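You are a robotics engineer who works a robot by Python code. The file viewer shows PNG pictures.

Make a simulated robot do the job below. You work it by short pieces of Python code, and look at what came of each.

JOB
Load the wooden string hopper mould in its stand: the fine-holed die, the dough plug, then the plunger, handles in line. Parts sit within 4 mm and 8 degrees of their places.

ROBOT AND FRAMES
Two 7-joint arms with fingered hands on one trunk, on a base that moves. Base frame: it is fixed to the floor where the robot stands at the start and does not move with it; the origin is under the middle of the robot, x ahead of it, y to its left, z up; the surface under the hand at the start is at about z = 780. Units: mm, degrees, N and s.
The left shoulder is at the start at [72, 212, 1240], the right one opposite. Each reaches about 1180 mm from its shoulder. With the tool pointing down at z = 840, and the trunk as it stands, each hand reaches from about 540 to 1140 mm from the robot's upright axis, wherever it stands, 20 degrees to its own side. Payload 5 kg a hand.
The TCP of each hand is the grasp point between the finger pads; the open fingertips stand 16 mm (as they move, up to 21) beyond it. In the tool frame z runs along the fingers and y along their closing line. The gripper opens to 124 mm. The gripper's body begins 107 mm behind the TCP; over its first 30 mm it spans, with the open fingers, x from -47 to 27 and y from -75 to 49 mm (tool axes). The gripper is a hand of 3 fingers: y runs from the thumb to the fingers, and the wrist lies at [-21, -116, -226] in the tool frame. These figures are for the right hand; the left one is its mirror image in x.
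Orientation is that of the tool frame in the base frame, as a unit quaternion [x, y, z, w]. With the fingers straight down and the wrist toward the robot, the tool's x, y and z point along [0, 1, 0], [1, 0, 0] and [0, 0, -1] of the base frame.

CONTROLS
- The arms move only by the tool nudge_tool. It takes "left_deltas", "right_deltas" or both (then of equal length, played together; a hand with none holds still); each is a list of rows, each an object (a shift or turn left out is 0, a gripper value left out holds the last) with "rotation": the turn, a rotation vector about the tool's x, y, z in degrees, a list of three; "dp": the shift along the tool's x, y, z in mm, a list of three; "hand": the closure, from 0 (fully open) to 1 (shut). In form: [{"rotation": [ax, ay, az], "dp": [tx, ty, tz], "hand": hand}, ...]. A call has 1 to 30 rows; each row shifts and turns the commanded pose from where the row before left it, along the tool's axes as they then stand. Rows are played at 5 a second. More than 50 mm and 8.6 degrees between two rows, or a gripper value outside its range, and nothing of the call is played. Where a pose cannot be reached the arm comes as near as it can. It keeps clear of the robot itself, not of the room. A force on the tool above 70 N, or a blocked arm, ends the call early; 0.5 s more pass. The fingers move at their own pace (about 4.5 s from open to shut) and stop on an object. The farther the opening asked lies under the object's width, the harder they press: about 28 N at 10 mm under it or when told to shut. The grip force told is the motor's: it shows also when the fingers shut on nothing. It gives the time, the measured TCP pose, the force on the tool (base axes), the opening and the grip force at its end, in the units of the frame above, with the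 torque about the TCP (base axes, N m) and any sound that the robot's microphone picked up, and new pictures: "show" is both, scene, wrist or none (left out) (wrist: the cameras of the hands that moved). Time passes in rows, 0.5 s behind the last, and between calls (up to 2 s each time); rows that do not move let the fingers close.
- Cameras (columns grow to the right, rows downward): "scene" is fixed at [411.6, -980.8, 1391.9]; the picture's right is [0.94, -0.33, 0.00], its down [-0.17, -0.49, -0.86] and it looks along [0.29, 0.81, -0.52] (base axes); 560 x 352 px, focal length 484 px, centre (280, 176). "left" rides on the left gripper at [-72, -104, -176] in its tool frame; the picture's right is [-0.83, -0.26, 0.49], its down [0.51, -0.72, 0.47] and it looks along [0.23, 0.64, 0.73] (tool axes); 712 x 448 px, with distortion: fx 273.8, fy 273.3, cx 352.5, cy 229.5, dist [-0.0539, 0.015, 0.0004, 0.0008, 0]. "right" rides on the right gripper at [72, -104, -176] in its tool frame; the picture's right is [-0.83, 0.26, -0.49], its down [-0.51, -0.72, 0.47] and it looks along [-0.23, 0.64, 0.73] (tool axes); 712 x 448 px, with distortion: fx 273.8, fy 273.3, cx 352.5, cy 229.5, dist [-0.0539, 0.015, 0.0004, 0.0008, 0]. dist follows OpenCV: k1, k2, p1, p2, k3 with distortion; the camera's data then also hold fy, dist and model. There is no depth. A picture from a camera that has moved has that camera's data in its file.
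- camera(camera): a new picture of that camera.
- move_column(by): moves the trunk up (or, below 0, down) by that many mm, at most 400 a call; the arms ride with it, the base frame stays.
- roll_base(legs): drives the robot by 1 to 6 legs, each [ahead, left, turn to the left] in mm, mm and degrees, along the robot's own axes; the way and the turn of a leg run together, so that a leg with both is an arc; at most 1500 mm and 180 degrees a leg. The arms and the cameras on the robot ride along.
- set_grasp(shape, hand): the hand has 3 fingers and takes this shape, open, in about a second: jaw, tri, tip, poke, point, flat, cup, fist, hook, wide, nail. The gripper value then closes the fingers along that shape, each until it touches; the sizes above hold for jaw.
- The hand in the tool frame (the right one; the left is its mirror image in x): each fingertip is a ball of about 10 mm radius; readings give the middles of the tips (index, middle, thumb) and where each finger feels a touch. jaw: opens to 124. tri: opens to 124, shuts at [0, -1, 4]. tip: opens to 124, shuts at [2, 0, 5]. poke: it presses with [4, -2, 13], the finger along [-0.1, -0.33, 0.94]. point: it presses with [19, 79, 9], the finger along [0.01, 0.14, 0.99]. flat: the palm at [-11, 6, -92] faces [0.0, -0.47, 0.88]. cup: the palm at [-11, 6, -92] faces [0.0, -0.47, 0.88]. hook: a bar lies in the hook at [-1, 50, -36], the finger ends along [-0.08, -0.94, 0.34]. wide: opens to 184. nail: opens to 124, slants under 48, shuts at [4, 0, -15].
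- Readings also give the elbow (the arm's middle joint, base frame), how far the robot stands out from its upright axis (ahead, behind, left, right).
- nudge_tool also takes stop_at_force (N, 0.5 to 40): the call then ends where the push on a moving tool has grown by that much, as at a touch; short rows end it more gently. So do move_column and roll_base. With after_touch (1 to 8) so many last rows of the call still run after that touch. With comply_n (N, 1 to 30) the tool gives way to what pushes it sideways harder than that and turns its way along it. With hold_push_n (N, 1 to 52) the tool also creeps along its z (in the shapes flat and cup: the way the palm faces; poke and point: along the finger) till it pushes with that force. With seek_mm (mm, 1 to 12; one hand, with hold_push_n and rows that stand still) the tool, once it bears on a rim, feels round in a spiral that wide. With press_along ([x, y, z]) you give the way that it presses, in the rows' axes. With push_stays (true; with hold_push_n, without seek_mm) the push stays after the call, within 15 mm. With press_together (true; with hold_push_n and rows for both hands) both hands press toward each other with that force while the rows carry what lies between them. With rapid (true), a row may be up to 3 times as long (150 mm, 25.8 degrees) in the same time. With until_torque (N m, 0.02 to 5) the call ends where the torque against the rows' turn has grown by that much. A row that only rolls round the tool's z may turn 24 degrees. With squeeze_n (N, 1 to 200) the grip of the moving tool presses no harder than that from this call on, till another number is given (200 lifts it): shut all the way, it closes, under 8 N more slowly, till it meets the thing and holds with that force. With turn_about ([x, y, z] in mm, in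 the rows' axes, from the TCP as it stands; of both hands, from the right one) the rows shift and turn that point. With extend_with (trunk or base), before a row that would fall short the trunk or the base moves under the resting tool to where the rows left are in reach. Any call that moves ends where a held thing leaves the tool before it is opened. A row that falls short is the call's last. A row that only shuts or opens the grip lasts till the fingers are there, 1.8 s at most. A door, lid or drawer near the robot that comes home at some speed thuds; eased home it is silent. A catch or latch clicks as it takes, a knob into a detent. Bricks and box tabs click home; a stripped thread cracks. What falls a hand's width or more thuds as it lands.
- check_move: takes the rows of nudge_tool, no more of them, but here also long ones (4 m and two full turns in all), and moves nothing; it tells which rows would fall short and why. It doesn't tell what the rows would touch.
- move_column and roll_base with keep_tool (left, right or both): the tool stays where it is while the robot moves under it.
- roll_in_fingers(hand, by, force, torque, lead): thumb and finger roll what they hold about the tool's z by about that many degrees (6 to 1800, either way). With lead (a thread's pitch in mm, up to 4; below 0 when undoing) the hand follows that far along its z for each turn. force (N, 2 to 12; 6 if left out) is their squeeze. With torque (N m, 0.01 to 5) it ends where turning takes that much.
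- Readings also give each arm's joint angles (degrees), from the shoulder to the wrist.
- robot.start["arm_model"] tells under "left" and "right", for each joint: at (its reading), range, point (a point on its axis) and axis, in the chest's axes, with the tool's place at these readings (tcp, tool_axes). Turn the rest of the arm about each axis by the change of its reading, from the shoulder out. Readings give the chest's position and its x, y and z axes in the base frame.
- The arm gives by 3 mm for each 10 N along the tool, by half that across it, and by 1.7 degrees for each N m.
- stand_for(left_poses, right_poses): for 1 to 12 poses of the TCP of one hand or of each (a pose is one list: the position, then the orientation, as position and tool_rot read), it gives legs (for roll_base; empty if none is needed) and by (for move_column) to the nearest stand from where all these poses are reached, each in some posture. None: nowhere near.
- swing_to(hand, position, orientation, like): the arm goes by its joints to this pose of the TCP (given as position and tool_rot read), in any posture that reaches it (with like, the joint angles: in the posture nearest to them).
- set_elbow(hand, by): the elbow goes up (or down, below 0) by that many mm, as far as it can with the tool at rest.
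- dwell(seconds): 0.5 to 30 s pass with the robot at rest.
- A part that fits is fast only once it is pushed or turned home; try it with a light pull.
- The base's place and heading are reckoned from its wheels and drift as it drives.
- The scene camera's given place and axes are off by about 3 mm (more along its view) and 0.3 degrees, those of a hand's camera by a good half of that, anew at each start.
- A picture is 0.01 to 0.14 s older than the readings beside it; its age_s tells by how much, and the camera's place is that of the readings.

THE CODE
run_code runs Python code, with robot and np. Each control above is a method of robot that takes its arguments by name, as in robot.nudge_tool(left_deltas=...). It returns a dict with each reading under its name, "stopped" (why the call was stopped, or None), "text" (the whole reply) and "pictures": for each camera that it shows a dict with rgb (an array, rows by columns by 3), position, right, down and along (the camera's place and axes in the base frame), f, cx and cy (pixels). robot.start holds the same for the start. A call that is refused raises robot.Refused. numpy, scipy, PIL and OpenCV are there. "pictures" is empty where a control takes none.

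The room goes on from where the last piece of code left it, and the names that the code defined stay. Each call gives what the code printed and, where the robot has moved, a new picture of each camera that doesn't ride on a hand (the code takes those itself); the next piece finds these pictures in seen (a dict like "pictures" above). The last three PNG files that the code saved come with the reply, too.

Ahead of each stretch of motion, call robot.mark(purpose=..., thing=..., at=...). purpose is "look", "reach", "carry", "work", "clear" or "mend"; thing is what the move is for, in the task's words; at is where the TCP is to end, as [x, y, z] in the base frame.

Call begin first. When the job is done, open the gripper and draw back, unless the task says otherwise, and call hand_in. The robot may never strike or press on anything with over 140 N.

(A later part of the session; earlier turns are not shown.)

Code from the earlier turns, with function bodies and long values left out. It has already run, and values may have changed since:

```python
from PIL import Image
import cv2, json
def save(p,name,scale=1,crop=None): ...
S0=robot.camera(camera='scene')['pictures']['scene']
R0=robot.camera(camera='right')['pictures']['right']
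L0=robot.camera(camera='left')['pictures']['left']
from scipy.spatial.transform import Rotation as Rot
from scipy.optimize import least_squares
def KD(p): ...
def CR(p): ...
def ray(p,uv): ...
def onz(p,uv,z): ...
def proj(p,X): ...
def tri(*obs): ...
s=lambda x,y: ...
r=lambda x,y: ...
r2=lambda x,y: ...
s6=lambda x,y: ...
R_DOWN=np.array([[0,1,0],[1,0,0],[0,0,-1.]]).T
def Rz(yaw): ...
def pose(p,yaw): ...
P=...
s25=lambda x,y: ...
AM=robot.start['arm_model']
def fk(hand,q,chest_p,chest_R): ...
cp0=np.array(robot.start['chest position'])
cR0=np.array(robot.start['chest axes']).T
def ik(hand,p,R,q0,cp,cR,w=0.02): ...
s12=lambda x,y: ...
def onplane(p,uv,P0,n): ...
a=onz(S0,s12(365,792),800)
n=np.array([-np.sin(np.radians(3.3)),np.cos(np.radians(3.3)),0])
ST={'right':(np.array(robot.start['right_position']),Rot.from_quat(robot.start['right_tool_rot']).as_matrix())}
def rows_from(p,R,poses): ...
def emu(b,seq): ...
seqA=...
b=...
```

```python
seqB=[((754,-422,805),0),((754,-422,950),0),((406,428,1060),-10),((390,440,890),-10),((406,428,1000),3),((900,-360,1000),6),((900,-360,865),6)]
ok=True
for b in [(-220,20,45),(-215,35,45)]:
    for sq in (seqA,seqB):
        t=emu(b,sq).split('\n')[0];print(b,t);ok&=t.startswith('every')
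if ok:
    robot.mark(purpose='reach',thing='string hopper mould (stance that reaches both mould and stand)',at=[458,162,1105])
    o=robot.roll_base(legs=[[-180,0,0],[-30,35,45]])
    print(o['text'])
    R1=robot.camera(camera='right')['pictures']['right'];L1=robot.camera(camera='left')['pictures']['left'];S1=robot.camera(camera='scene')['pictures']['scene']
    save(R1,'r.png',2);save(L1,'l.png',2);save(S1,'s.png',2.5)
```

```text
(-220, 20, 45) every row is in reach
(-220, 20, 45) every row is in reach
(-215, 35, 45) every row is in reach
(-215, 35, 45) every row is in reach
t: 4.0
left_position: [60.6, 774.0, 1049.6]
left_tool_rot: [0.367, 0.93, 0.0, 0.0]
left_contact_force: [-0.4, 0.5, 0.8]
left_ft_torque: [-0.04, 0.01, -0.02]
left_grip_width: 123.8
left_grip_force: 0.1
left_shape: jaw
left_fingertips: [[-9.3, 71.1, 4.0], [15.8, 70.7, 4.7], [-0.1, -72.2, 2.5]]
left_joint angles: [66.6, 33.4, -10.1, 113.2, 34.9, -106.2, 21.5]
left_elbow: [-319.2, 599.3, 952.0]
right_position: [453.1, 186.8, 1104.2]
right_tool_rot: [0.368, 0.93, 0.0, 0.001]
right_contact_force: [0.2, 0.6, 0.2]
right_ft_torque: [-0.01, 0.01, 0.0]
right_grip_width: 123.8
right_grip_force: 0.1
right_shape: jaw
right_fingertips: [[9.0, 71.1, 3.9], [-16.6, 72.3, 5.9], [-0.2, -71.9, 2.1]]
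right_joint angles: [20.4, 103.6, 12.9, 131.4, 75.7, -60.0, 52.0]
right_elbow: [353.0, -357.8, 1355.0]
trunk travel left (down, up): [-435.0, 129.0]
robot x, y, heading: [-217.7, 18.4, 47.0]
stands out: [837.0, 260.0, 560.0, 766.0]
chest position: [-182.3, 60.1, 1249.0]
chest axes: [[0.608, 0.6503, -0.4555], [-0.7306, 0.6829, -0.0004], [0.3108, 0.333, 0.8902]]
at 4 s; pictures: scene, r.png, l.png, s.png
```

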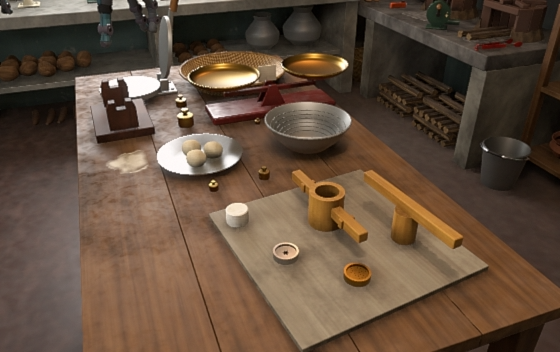

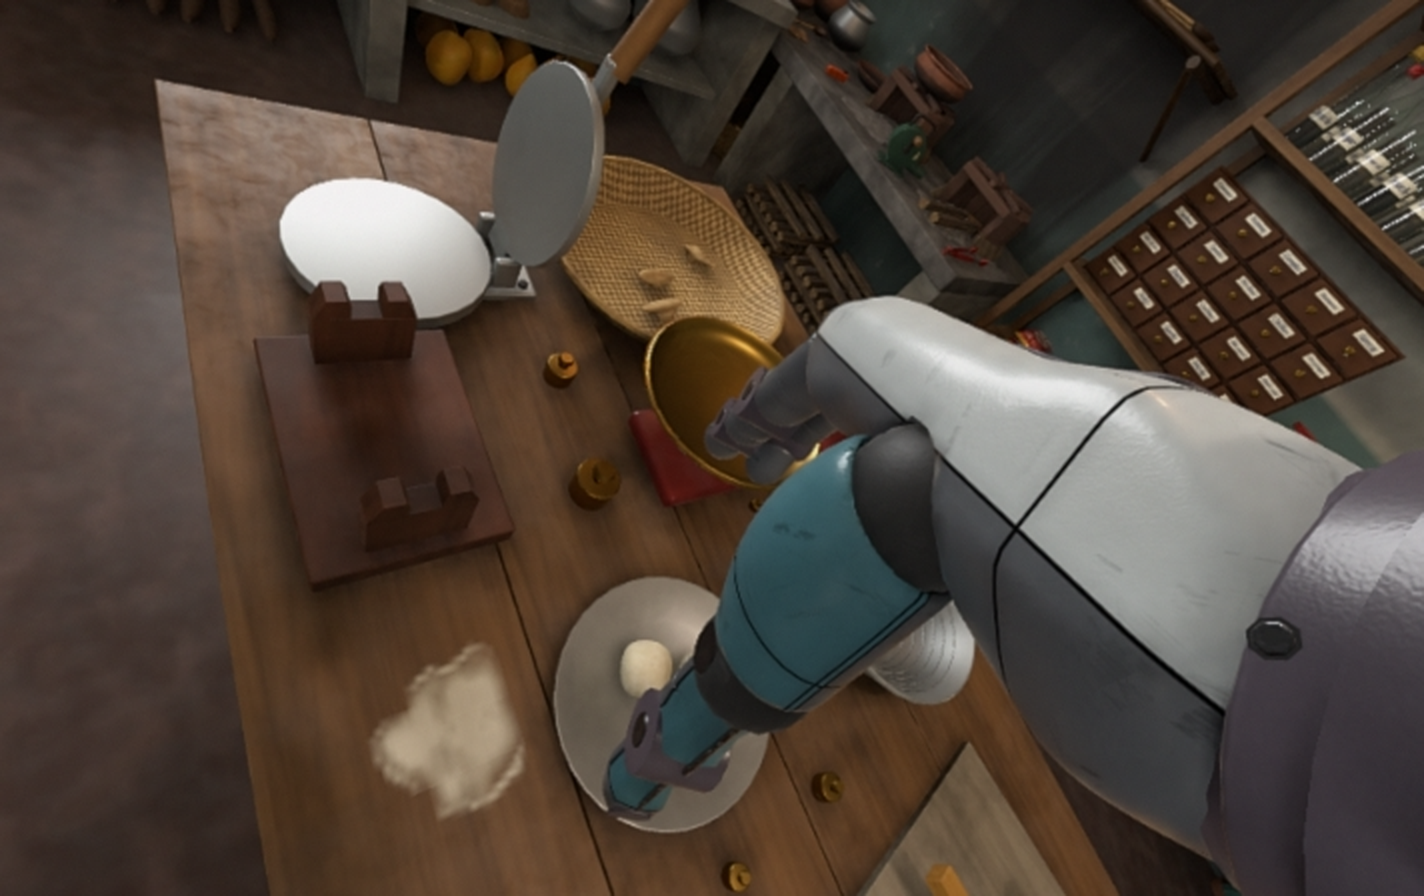

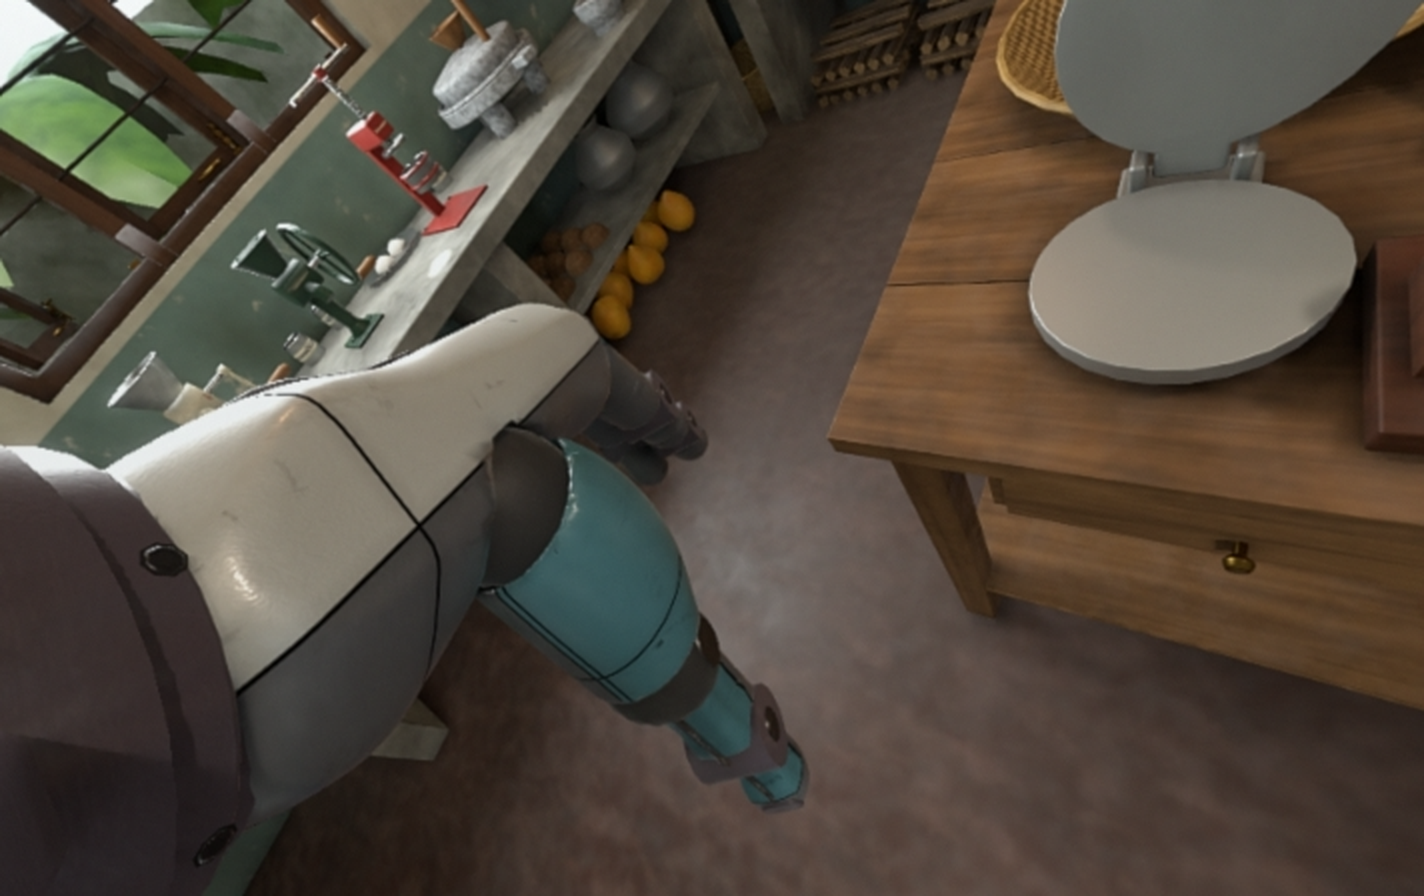

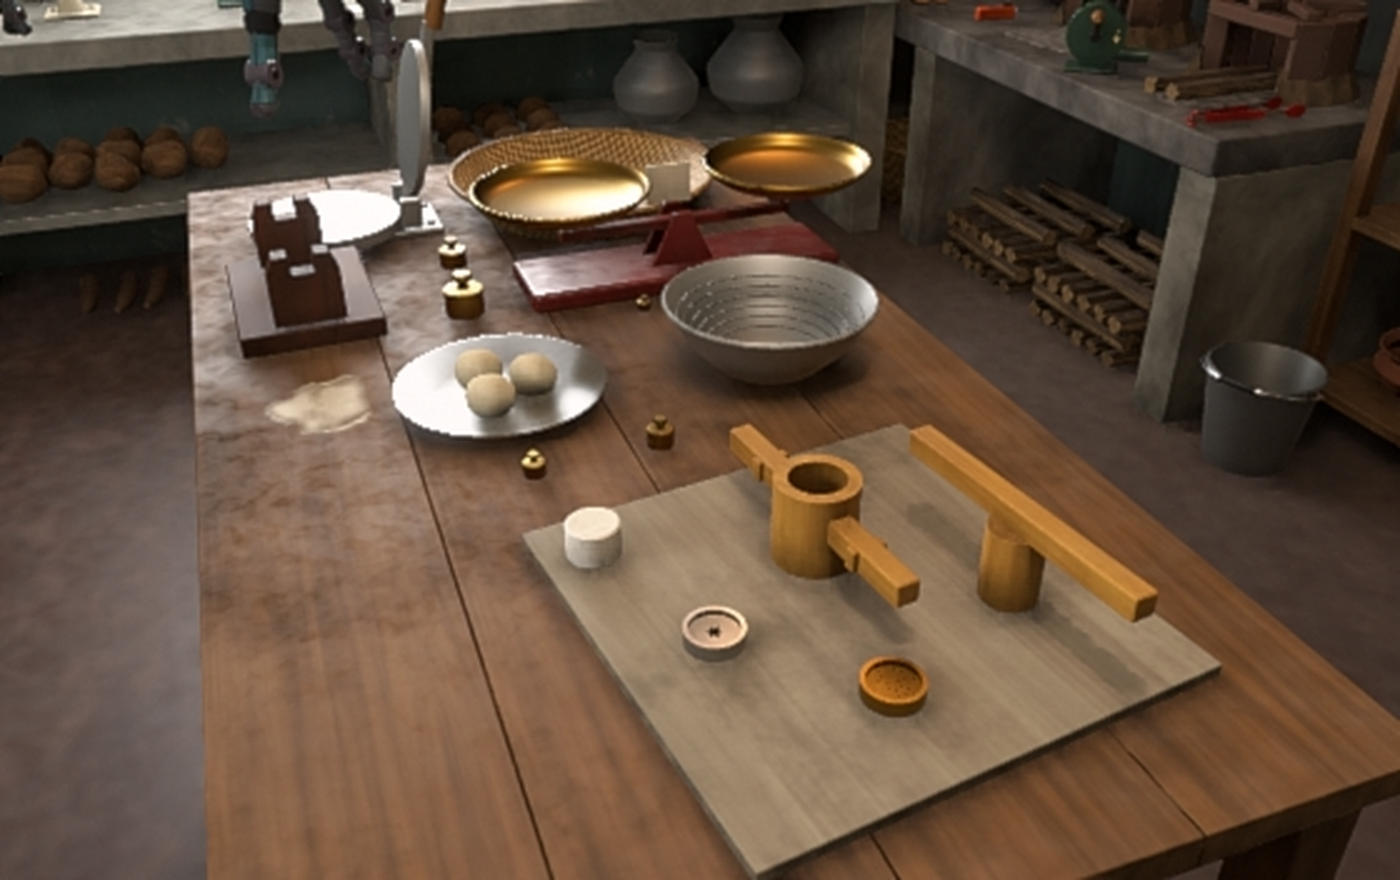

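```python
def avg(cam,n=6):
    ps=[robot.camera(camera=cam)['pictures'][cam] for _ in range(n)]
    p=dict(ps[-1]);p['rgb']=np.mean([q['rgb'].astype(float) for q in ps],0).round().astype(np.uint8);return p
def saveg(p,name,scale,crop,g=0.6,lines=None,pts=None):
    im=Image.fromarray((255*(p['rgb']/255.)**g).astype(np.uint8)).crop(crop)
    im=np.array(im.resize((int(im.width*scale),int(im.height*scale)),Image.BICUBIC))
    for L in (lines or []):
        uv=(proj(p,L)-crop[:2])*scale
        cv2.polylines(im,[np.round(uv*16).astype(np.int32)],False,(0,255,255),1,cv2.LINE_AA,4)
    for X in (pts if pts is not None else []):
        uv=(proj(p,X)[0]-crop[:2])*scale
        cv2.drawMarker(im,tuple(int(v) for v in np.round(uv)),(0,255,0),cv2.MARKER_CROSS,12,1)
    Image.fromarray(im).save(name)
print({k:v for k,v in R1.items() if k!='rgb'})
for nm,uv,z in [('base fl',(311,583),800),('base fr',(514,531),800),('bl',(254,338),800),('br',(443,329),800),('mat c2',(968,743),793),('mould end',(937,868),851)]:
    print(nm,onz(R1,r2(*uv),z))
saveg(R1,'r.png',7,(115,130,270,300),0.5)
saveg(S1,'s.png',12,(80,65,170,155),0.6)
```

```text
{'position': array([ 329.9,  161.4, 1281.9]), 'right': array([ 0.8, -0.4,  0.5]), 'down': array([-0.1, -0.9, -0.5]), 'along': array([ 0.6,  0.3, -0.7]), 'f': 273.8, 'cx': 352.5, 'cy': 229.5, 'fy': 273.3, 'dist': array([-0.1,  0. ,  0. ,  0. ,  0. ]), 'model': 'radial', 'age_s': 0.13}
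base fl [329.1 314.4 800. ]
base fr [487. 323. 800.]
bl [314.3 544.2 800. ]
br [473.7 555.9 800. ]
mat c2 [943.  -63.9 793. ]
mould end [748.9 -98.7 851. ]
at 4 s; pictures: r.png, s.png
```

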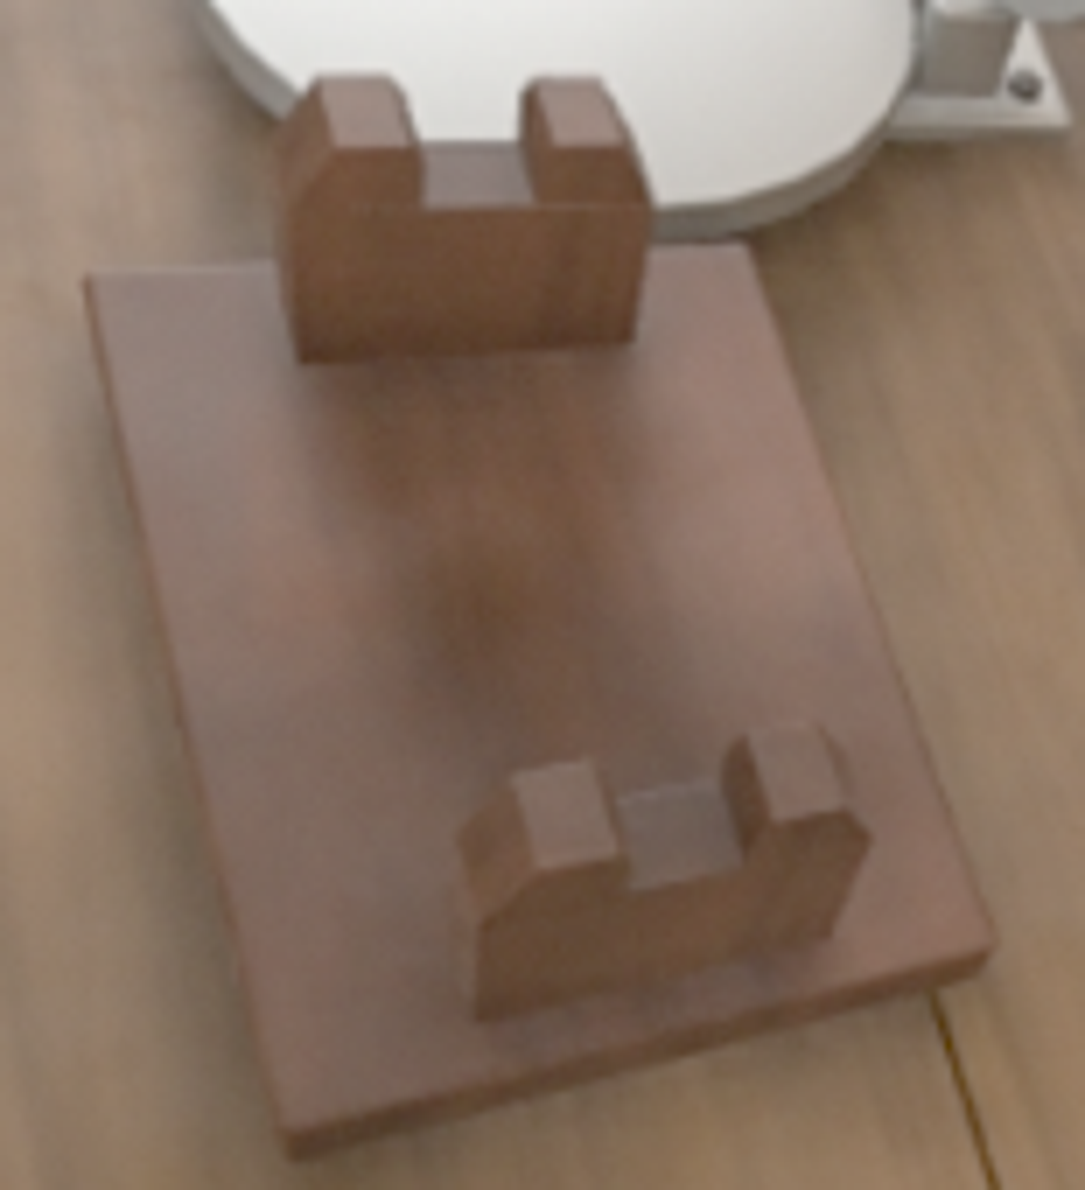

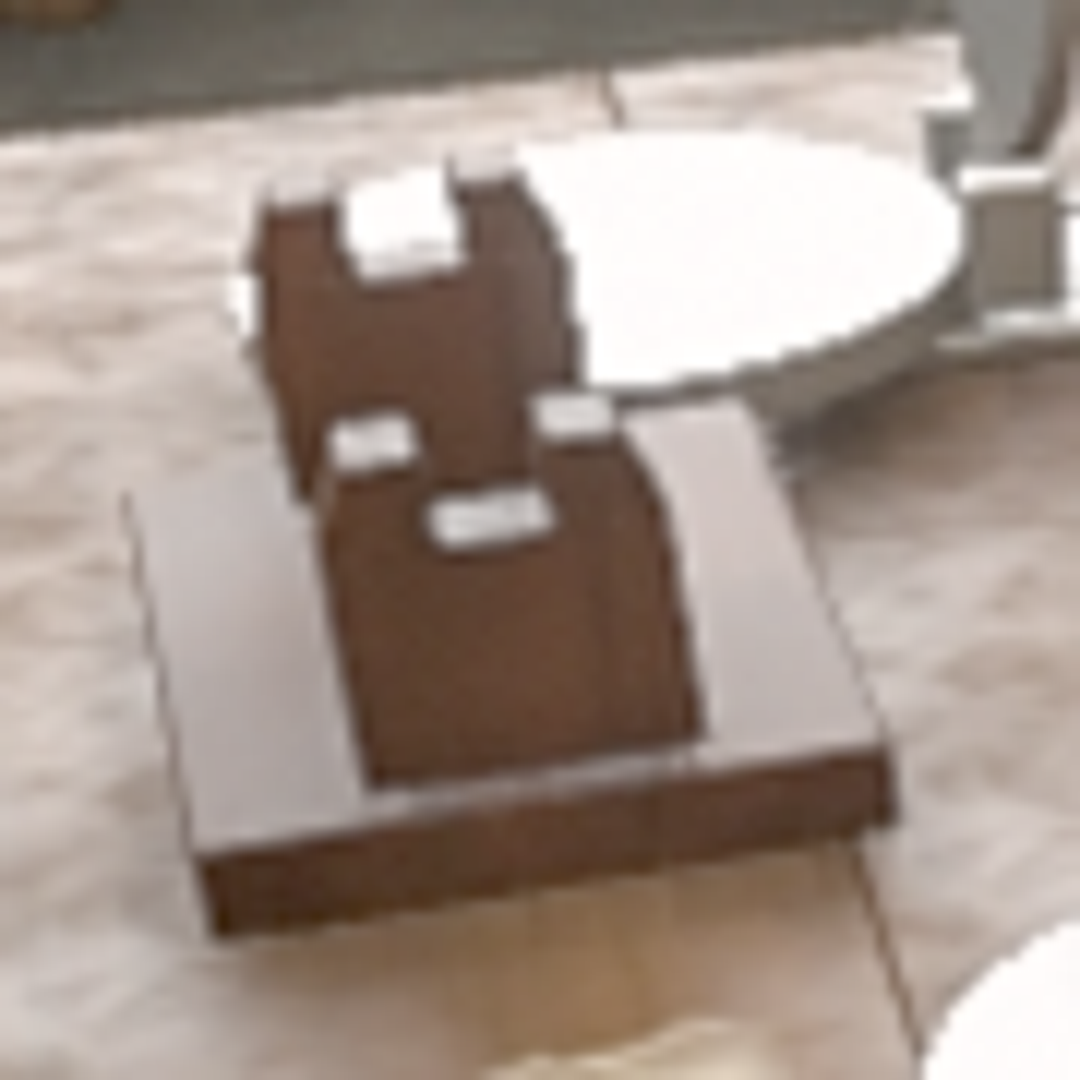

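```python
from scipy.spatial.transform import Slerp
from scipy.interpolate import CubicSpline
LAST={'o':o}
def cur():
    o=LAST['o'];return np.array(o['right_position'],float),Rot.from_quat(o['right_tool_rot']).as_matrix()
def yaw_of(R): return np.degrees(np.arctan2(R[1,1],R[0,1]))
def rep(o):
    LAST['o']=o;p,R=cur()
    print('t',o['t'],'stopped:',o['stopped'],'| p',p,'yaw %.2f'%yaw_of(R),'zaxis(deg)',np.round(np.degrees(R[:2,2]),2).tolist(),'F',o['right_contact_force'],'T',o['right_ft_torque'],'w',o['right_grip_width'],'gf',o['right_grip_force'])
    print('   tips',o['right_fingertips'],'q',o['right_joint angles'],'elbow',o['right_elbow'],'chest',o['chest position'])
    known=set(robot.start.keys())
    for l in o['text'].split('\n'):
        if l.split(':')[0] not in known: print('   >>',l)
def path(way,R1_,vmax=45,wmax=7.5,hand=None,rad=60,rspan=(0,1),nmin=3):
    """smooth rows from the present pose through way points (corners rounded), eased at both ends"""
    p0,R0_=cur();W=[p0]+[np.array(w,float) for w in way];pts=[W[0]]
    for i in range(1,len(W)-1):
        a,b,c=W[i-1],W[i],W[i+1]
        ra=min(rad,np.linalg.norm(a-b)*0.5);rc=min(rad,np.linalg.norm(c-b)*0.5)
        A=b+(a-b)/np.linalg.norm(a-b)*ra;C=b+(c-b)/np.linalg.norm(c-b)*rc
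        for t in np.linspace(0,1,12): pts.append((1-t)**2*A+2*t*(1-t)*b+t*t*C)
    pts.append(W[-1]);pts=np.array(pts)
    sL=np.r_[0,np.cumsum(np.linalg.norm(np.diff(pts,axis=0),axis=1)+1e-9)]
    ang=np.degrees(Rot.from_matrix(R0_.T@R1_).magnitude());sl=Slerp([0,1],Rot.from_matrix([R0_,R1_]))
    for n in range(nmin,80):
        v=np.minimum(1,np.minimum(np.arange(n)+0.7,n-np.arange(n)-0.3)/2.7);u=np.cumsum(v)/v.sum()
        ur=np.clip((u-rspan[0])/(rspan[1]-rspan[0]),0,1)
        if (v.max()/v.sum())*sL[-1]<=vmax and np.diff(np.r_[0,ur]).max()*ang<=wmax: break
    poses=[(np.array([np.interp(a*sL[-1],sL,pts[:,k]) for k in range(3)]),sl(min(b,1)).as_matrix(),hand) for a,b in zip(u,ur)]
    return rows_from(p0,R0_,poses)
def go(rows,check=True,**kw):
    if check:
        t=robot.check_move(right_deltas=rows[:30])['text']
        if not t.startswith('every'): print('NOT PLAYED',t);return None
    for i in range(0,len(rows),30):
        o=robot.nudge_tool(right_deltas=rows[i:i+30],**kw);rep(o)
        if o['stopped']: break
    return o
PICS={}
def snap(name):
    a=avg('right',4);b=avg('scene',4);a['tcp']=cur();b['tcp']=cur();a['tips']=LAST['o']['right_fingertips'];PICS[name]=(a,b);return a,b
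robot.mark(purpose='reach',thing='string hopper mould',at=[777,-230,950])
rows=path([(777,-230,1010),(777,-230,950)],Rz(9),hand=0.15,rad=90);print(len(rows))
go(rows)
a,b=snap('m_above');save(a,'r.png',2);save(b,'s.png',2.5)
```

```text
16
t 7.9 stopped: None | p [ 775.9 -230.1  948.5] yaw 9.08 zaxis(deg) [-0.34, 0.14] F [-0.6, -0.3, 0.4] T [0.0, -0.01, 0.02] w 106.7 gf 0.0
   tips [[8.4, 61.1, 4.9], [-15.7, 63.3, 4.7], [0.0, -63.8, 3.8]] q [12.3, 58.7, 46.3, 87.7, 48.6, -77.8, 10.7] elbow [269.2, -384.2, 1017.0] chest [-183.8, 59.1, 1251.3]
   >> right joints allow a turn about the tool's z of: [100.0, -110.0]
at 8 s; pictures: scene, r.png, s.png
```

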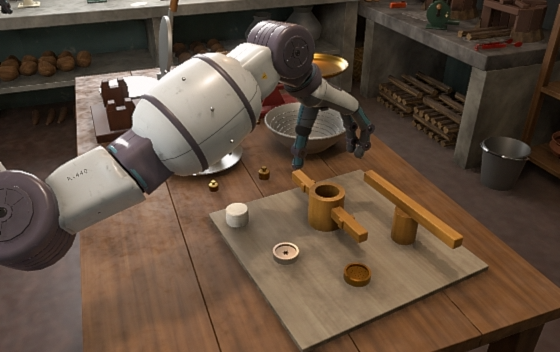

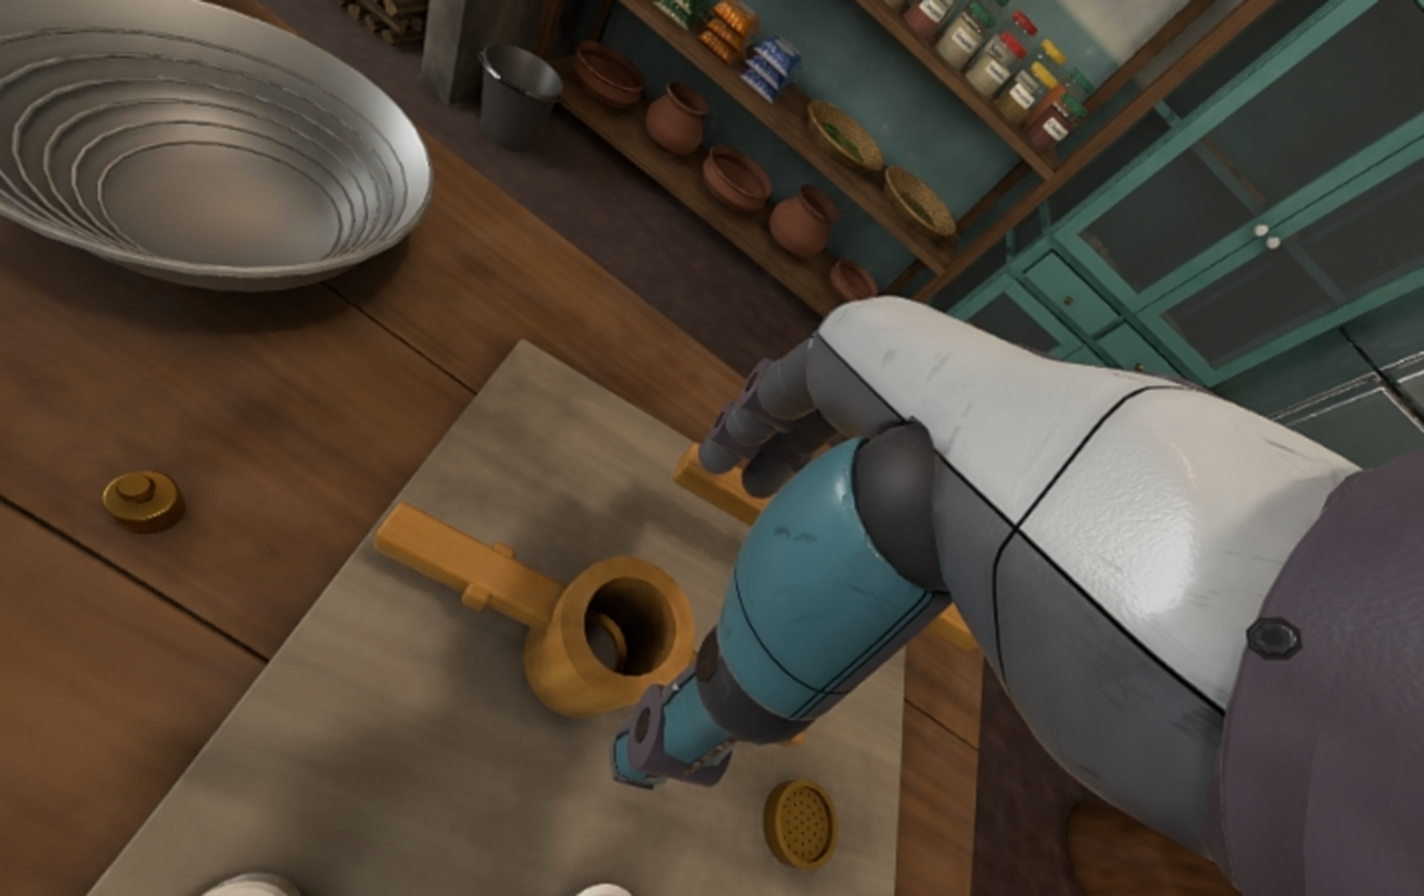

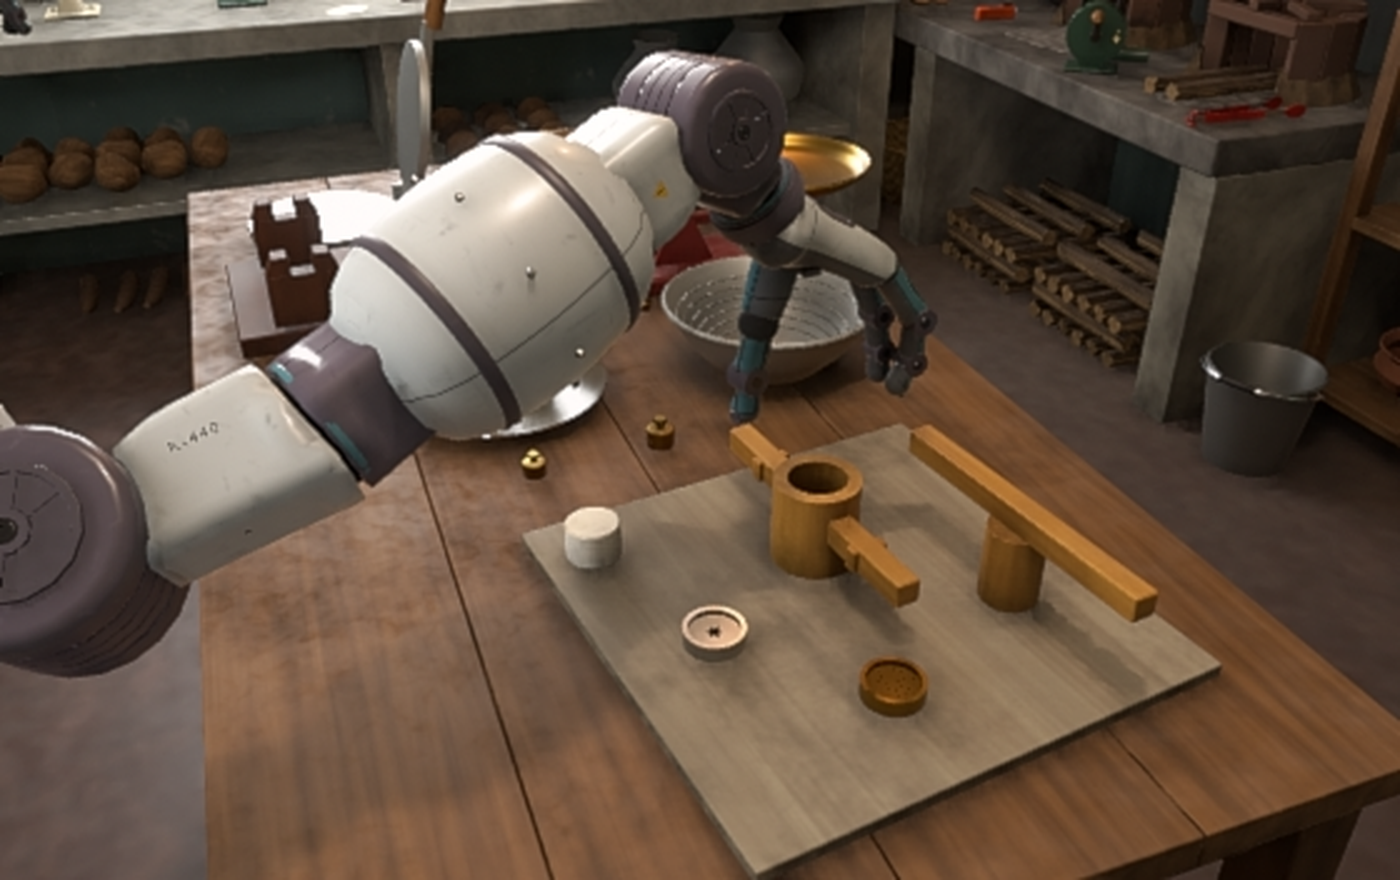

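```python
R2,S2=PICS['m_above']
saveg(R2,'r.png',7,(180,240,360,370),0.7)
saveg(R2,'r2.png',14,(370,360,430,440),0.6)
saveg(S0,'s.png',9,(285,162,385,248),0.8)
print(np.array(R2['position']),[np.array(R2[k]).tolist() for k in ('right','down','along')], LAST['o']['right_tool_rot'])
```

```text
[ 662.3 -176.  1126. ] [[0.3918, -0.7793, 0.489], [-0.6372, -0.6132, -0.4667], [0.6636, -0.1287, -0.7369]] [0.649, 0.761, -0.001, -0.003]
at 8 s; pictures: r.png, r2.png, s.png
```

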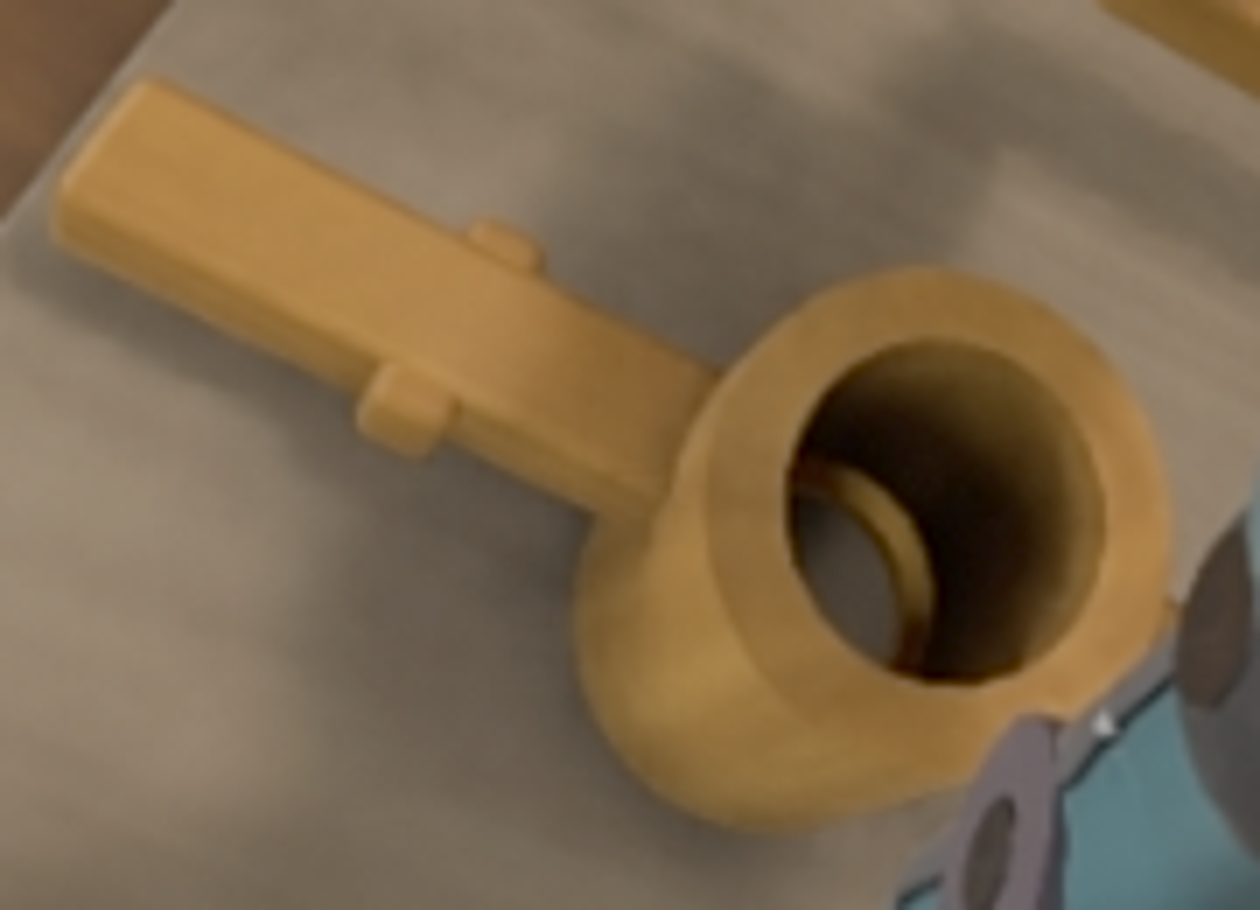

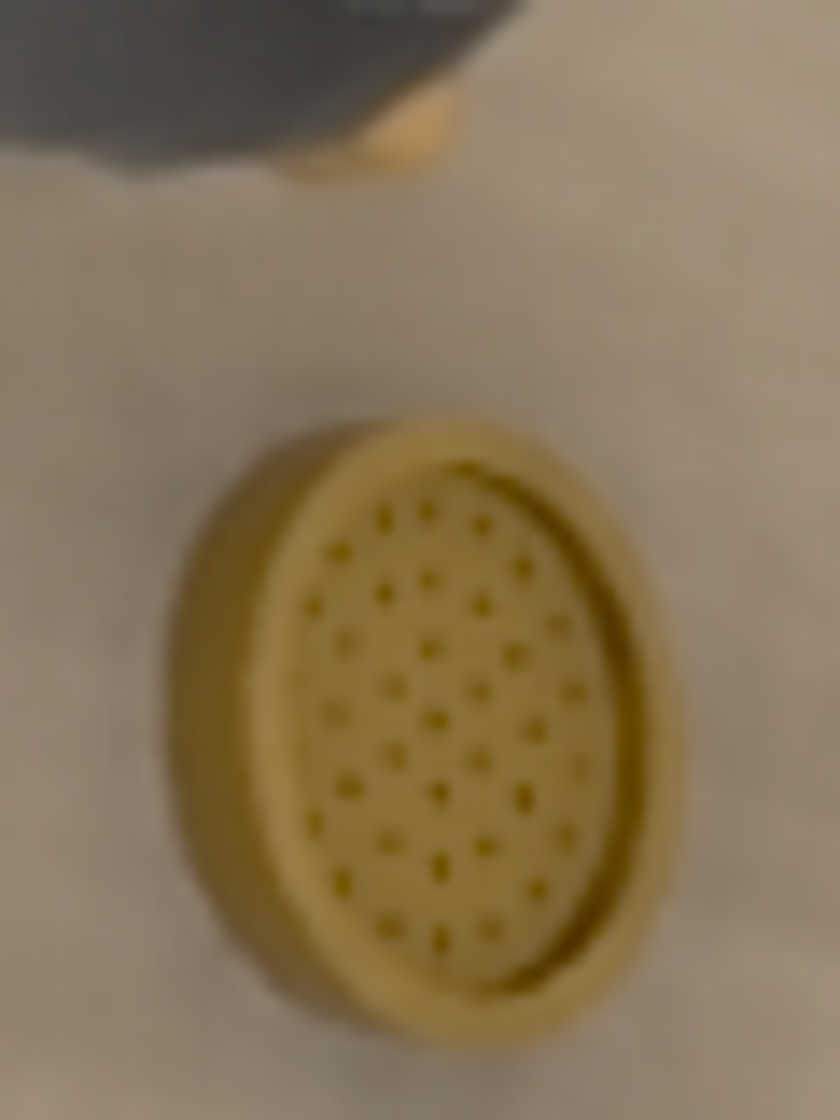

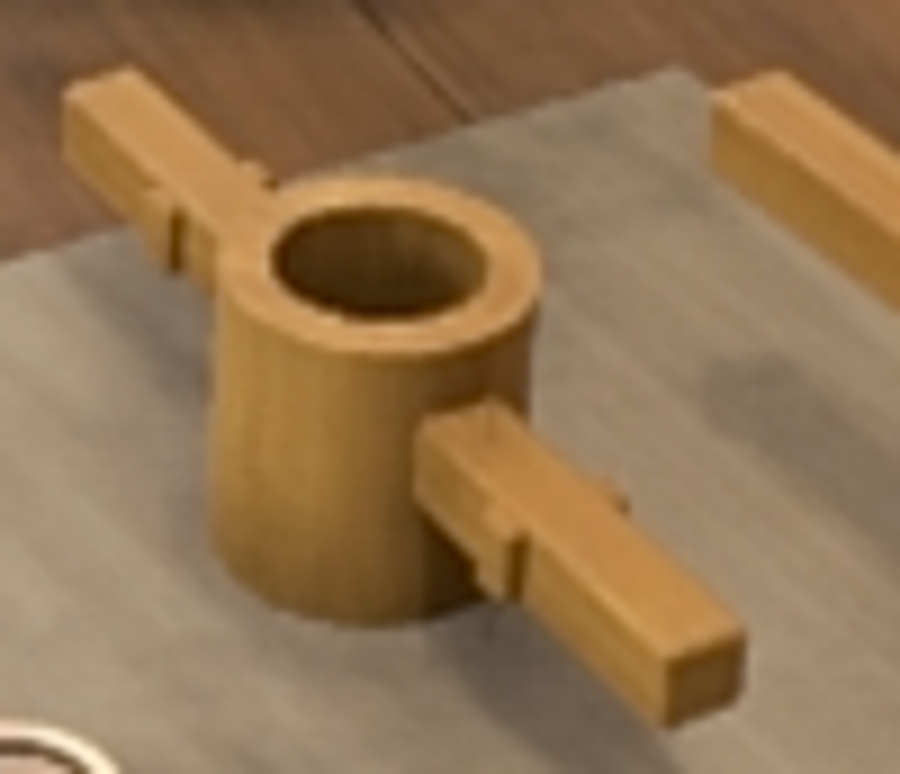

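```python
from scipy.ndimage import map_coordinates, gaussian_filter
def circ(c,r,a0=0,a1=360,n=48,R=None):
    t=np.radians(np.linspace(a0,a1,n));P=np.c_[r*np.cos(t),r*np.sin(t),0*t]
    if R is not None: P=P@R.T
    return P+np.array(c,float)
def seg(a,b,n=12): return np.linspace(np.array(a,float),np.array(b,float),n)
def edges(p,P,w=2.0,minG=3):
    uv=proj(p,P);t=np.gradient(uv,axis=0);t/=np.linalg.norm(t,axis=1)[:,None];nrm=np.c_[-t[:,1],t[:,0]]
    if 'sm' not in p: p['sm']=gaussian_filter(p['rgb'].astype(float),(0.5,0.5,0))
    ss=np.arange(-w-0.5,w+0.51,0.1);Q=uv[:,None,:]+ss[None,:,None]*nrm[:,None,:]-0.5
    v=np.stack([map_coordinates(p['sm'][:,:,k],[Q[...,1],Q[...,0]],order=3,mode='nearest') for k in range(3)],-1)
    g=np.linalg.norm(v[:,10:]-v[:,:-10],axis=2);sc=ss[5:-5];i=g.argmax(1)
    ok=(i>0)&(i<len(sc)-1)&(g.max(1)>minG)
    return uv+sc[i][:,None]*nrm,nrm,ok
def fit(model,x0,ws=(3,2,1.5),prior=None,verbose=True):
    """model(x)-> list of (picture, 3D polyline)"""
    x=np.array(x0,float)
    for w in ws:
        E=[edges(p,P,w) for p,P in model(x)]
        def f(x):
            r=[(((proj(p,P)-e[0])*e[1]).sum(1))[e[2]] for (p,P),e in zip(model(x),E)]
            if prior: r.append(prior(x))
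            return np.concatenate(r)
        o=least_squares(f,x,loss='soft_l1',f_scale=0.3);x=o.x
    if verbose: print('   fit',np.round(x,2).tolist(),'med px %.2f'%np.median(abs(o.fun)),'n',len(o.fun))
    return x
def fitc(p,uv,z,r,a0=0,a1=360,ws=(3,2,1.5)):
    c=onz(p,uv,z) if len(uv)==2 else uv
    return fit(lambda x:[(p,circ((x[0],x[1],z),x[2],a0,a1))],[c[0],c[1],r],ws)
print('bore');
fitc(R2,(180+945/7,240+512/7),869,23);fitc(R0,r(565,373),869,23);fitc(S0,s(548,205),869,23,ws=(2,1.5))
print('outer');
fitc(R2,(180+945/7,240+512/7),869,33,-60,120);fitc(R0,r(565,373),869,33,-70,70,ws=(2,1.5));fitc(S0,s(548,205),869,33,-150,90,ws=(1.5,1))
q=lambda x,y:(180+x/7,240+y/7)
for nm,uv in [('end a',(55,190)),('end b',(148,72)),('rib near out',(378,362)),('rib near in',(462,405)),('rib far out',(485,215)),('rib far in',(547,248)),('root b',(722,372))]:
    print(nm,onz(R2,q(*uv),851))
print('die');print(onz(R2,(370+468/14,360+735/14),807))
print('mat c2',onz(R2,r2(522,339),792))
```

```text
bore
   fit [775.59, -233.34, 24.57] med px 0.10 n 48
   fit [772.85, -250.37, 24.35] med px 0.10 n 48
   fit [769.15, -250.74, 23.87] med px 0.09 n 48
outer
   fit [775.28, -233.39, 35.95] med px 0.10 n 45
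   fit [773.46, -250.54, 35.49] med px 0.10 n 48
   fit [768.84, -250.58, 35.93] med px 0.10 n 48
end a [ 745.5 -110.3  851. ]
end b [ 765.7 -107.2  851. ]
rib near out [ 751.9 -157.4  851. ]
rib near in [ 753.7 -170.   851. ]
rib far out [ 777.8 -155.4  851. ]
rib far in [ 779.3 -165.3  851. ]
root b [ 779.6 -196.9  851. ]
die
[ 762.1 -406.6  807. ]
mat c2 [943.7 -63.  792. ]
at 8 s; pictures: none, as the robot has not moved
```

```python
robot.mark(purpose='reach',thing='string hopper mould',at=[775,-231,856])
go(path([(775.1,-230.9,856)],Rz(9.07),vmax=28,hand=0.27))
a,b=snap('m_pre')
o=go([{'hand':0.6}],check=False,squeeze_n=22)
a,b=snap('m_grip');save(PICS['m_pre'][0],'r0.png',3,(100,150,460,448));save(a,'r.png',3,(100,150,460,448));save(b,'s.png',6,(260,120,420,260))
```

```text
t 9.6 stopped: None | p [ 775.4 -230.5  856.8] yaw 9.08 zaxis(deg) [0.17, -0.15] F [-0.5, -0.3, 0.3] T [0.02, -0.05, -0.02] w 92.8 gf 0.1
   tips [[7.9, 55.2, 4.3], [-14.5, 54.5, 5.2], [0.5, -56.2, 3.6]] q [12.0, 53.6, 42.2, 85.3, 45.5, -69.8, 9.1] elbow [245.3, -375.8, 981.2] chest [-183.8, 59.3, 1251.3]
   >> right joints allow a turn about the tool's z of: [180.0, -110.0]
t 11.4 stopped: None | p [ 775.9 -230.   856.9] yaw 9.08 zaxis(deg) [0.17, -0.15] F [-0.9, 0.2, -0.2] T [-0.01, 0.03, 0.0] w 49.1 gf 0.0
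   tips [[8.5, 33.8, 5.1], [-15.7, 33.0, 5.2], [-0.1, -35.0, 3.9]] q [12.1, 53.6, 42.1, 85.2, 45.5, -69.8, 9.1] elbow [245.3, -375.8, 981.2] chest [-183.8, 59.2, 1251.3]
   >> left_mean force: [-0.24, 0.03, 0.22]
   >> right_mean force: [0.09, 0.12, 0.15]
   >> right joints allow a turn about the tool's z of: [180.0, -110.0]
at 11 s; pictures: scene, r0.png, r.png, s.png
```

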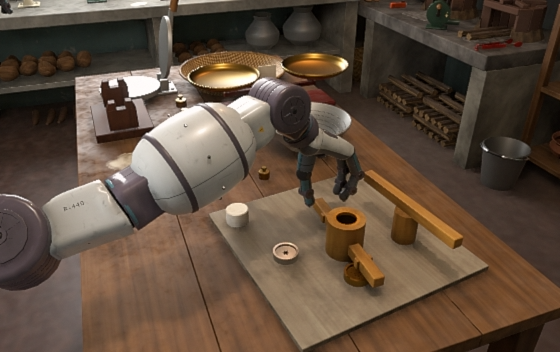

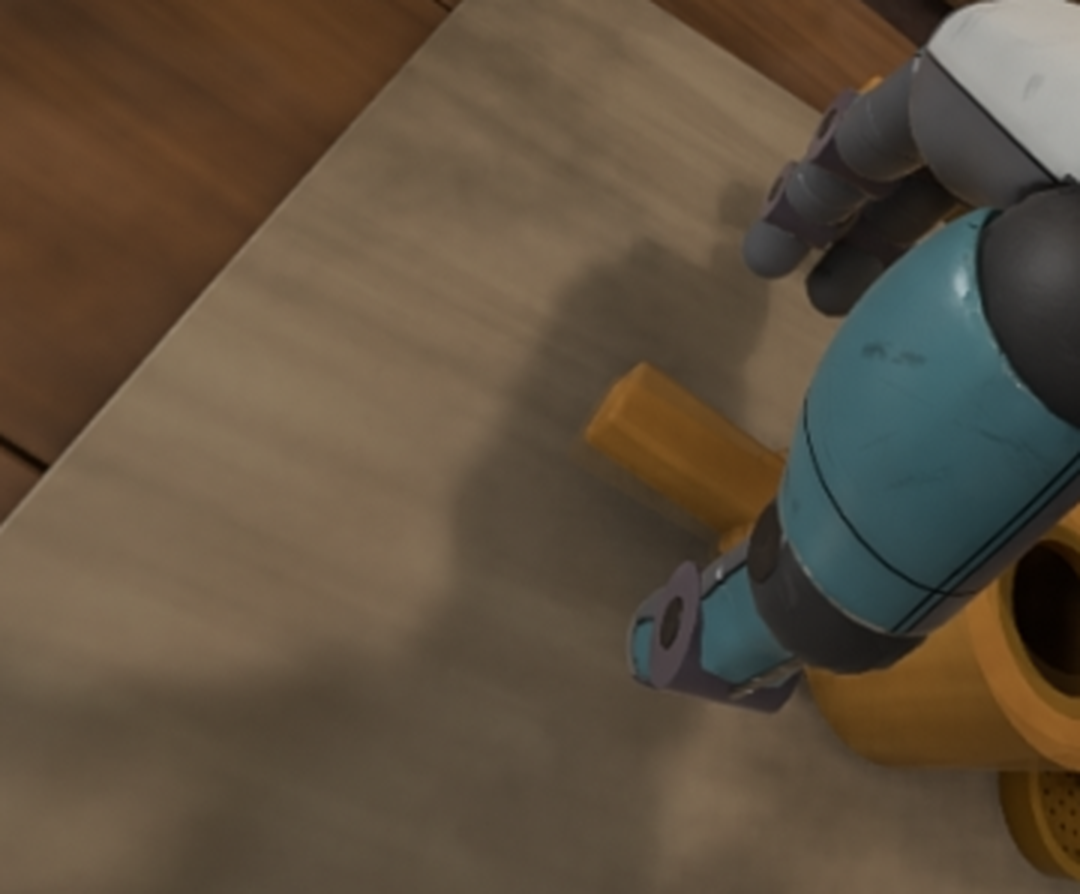

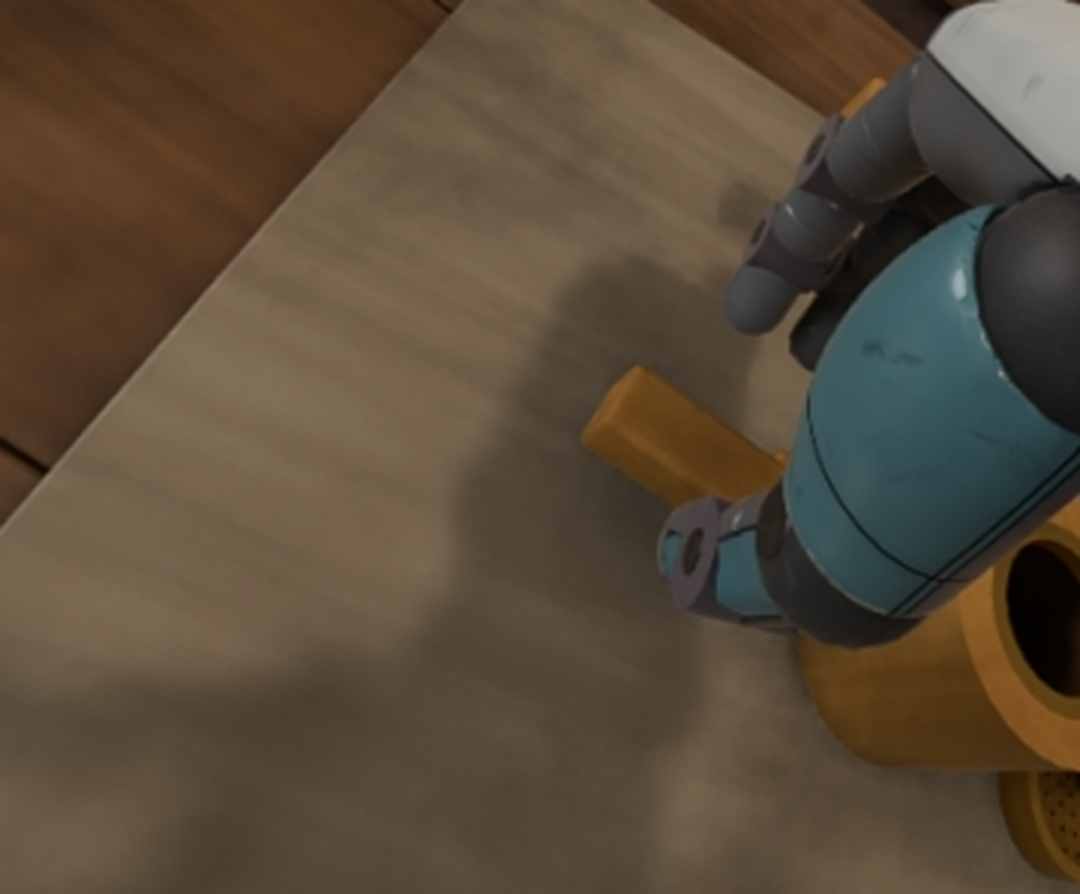

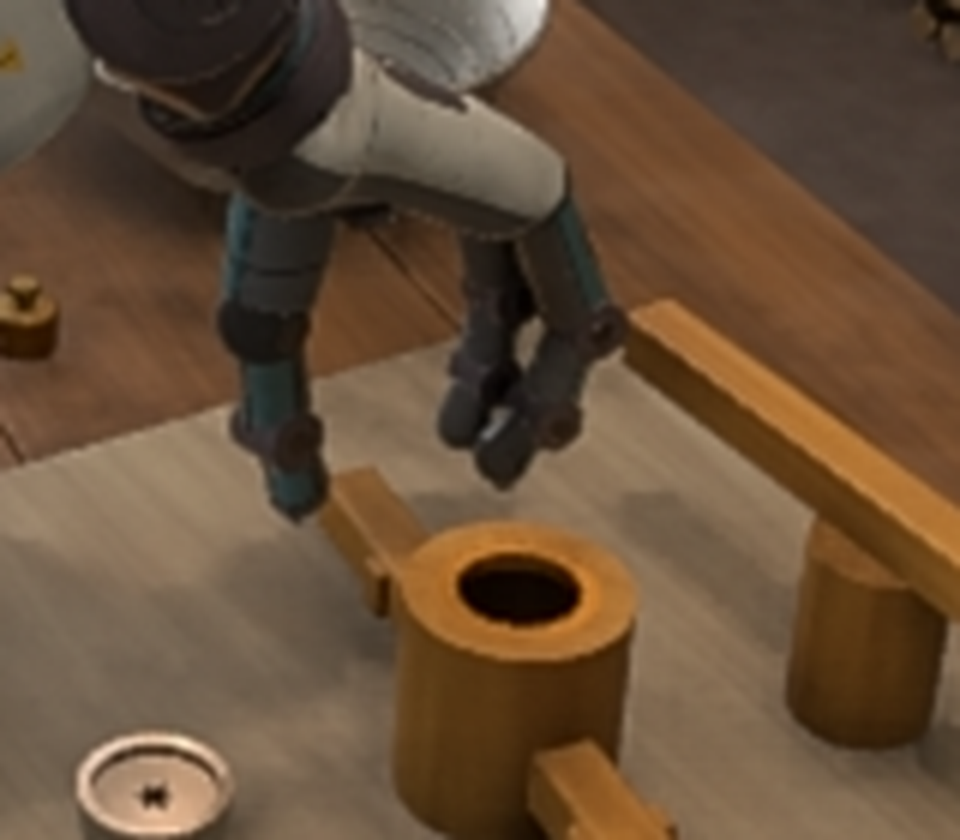

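```python
a,b=snap('flip0')
save(a,'r.png',2);saveg(b,'s.png',7,(260,160,470,310),0.8);saveg(a,'r2.png',5,(280,240,540,448),0.7)
print(LAST['o']['text'])
```

```text
t: 11.4
left_position: [60.7, 773.5, 1049.8]
left_tool_rot: [0.367, 0.93, 0.0, 0.0]
left_contact_force: [-0.1, 0.1, -0.6]
left_mean force: [-0.24, 0.03, 0.22]
left_ft_torque: [0.02, 0.01, -0.01]
left_grip_width: 123.8
left_grip_force: 0.0
left_shape: jaw
left_fingertips: [[-9.3, 71.1, 4.0], [15.8, 70.7, 4.7], [-0.1, -72.2, 2.5]]
left_joint angles: [66.4, 33.4, -10.1, 113.1, 34.8, -106.1, 21.4]
left_elbow: [-320.9, 599.7, 953.5]
right_position: [775.9, -230.0, 856.9]
right_tool_rot: [0.649, 0.761, 0.0, 0.002]
right_contact_force: [-0.9, 0.2, -0.2]
right_mean force: [0.09, 0.12, 0.15]
right_ft_torque: [-0.01, 0.03, 0.0]
right_grip_width: 49.1
right_grip_force: 0.0
right_shape: jaw
right_fingertips: [[8.5, 33.8, 5.1], [-15.7, 33.0, 5.2], [-0.1, -35.0, 3.9]]
right_joint angles: [12.1, 53.6, 42.1, 85.2, 45.5, -69.8, 9.1]
right_elbow: [245.3, -375.8, 981.2]
right joints allow a turn about the tool's z of: [180.0, -110.0]
trunk travel left (down, up): [-435.0, 129.0]
robot x, y, heading: [-217.7, 18.3, 47.0]
stands out: [837.0, 260.0, 560.0, 969.0]
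chest position: [-183.8, 59.2, 1251.3]
chest axes: [[0.6084, 0.6509, -0.4541], [-0.7306, 0.6828, 0.0], [0.3101, 0.3318, 0.8909]]
at 11 s; pictures: r.png, s.png, r2.png
```

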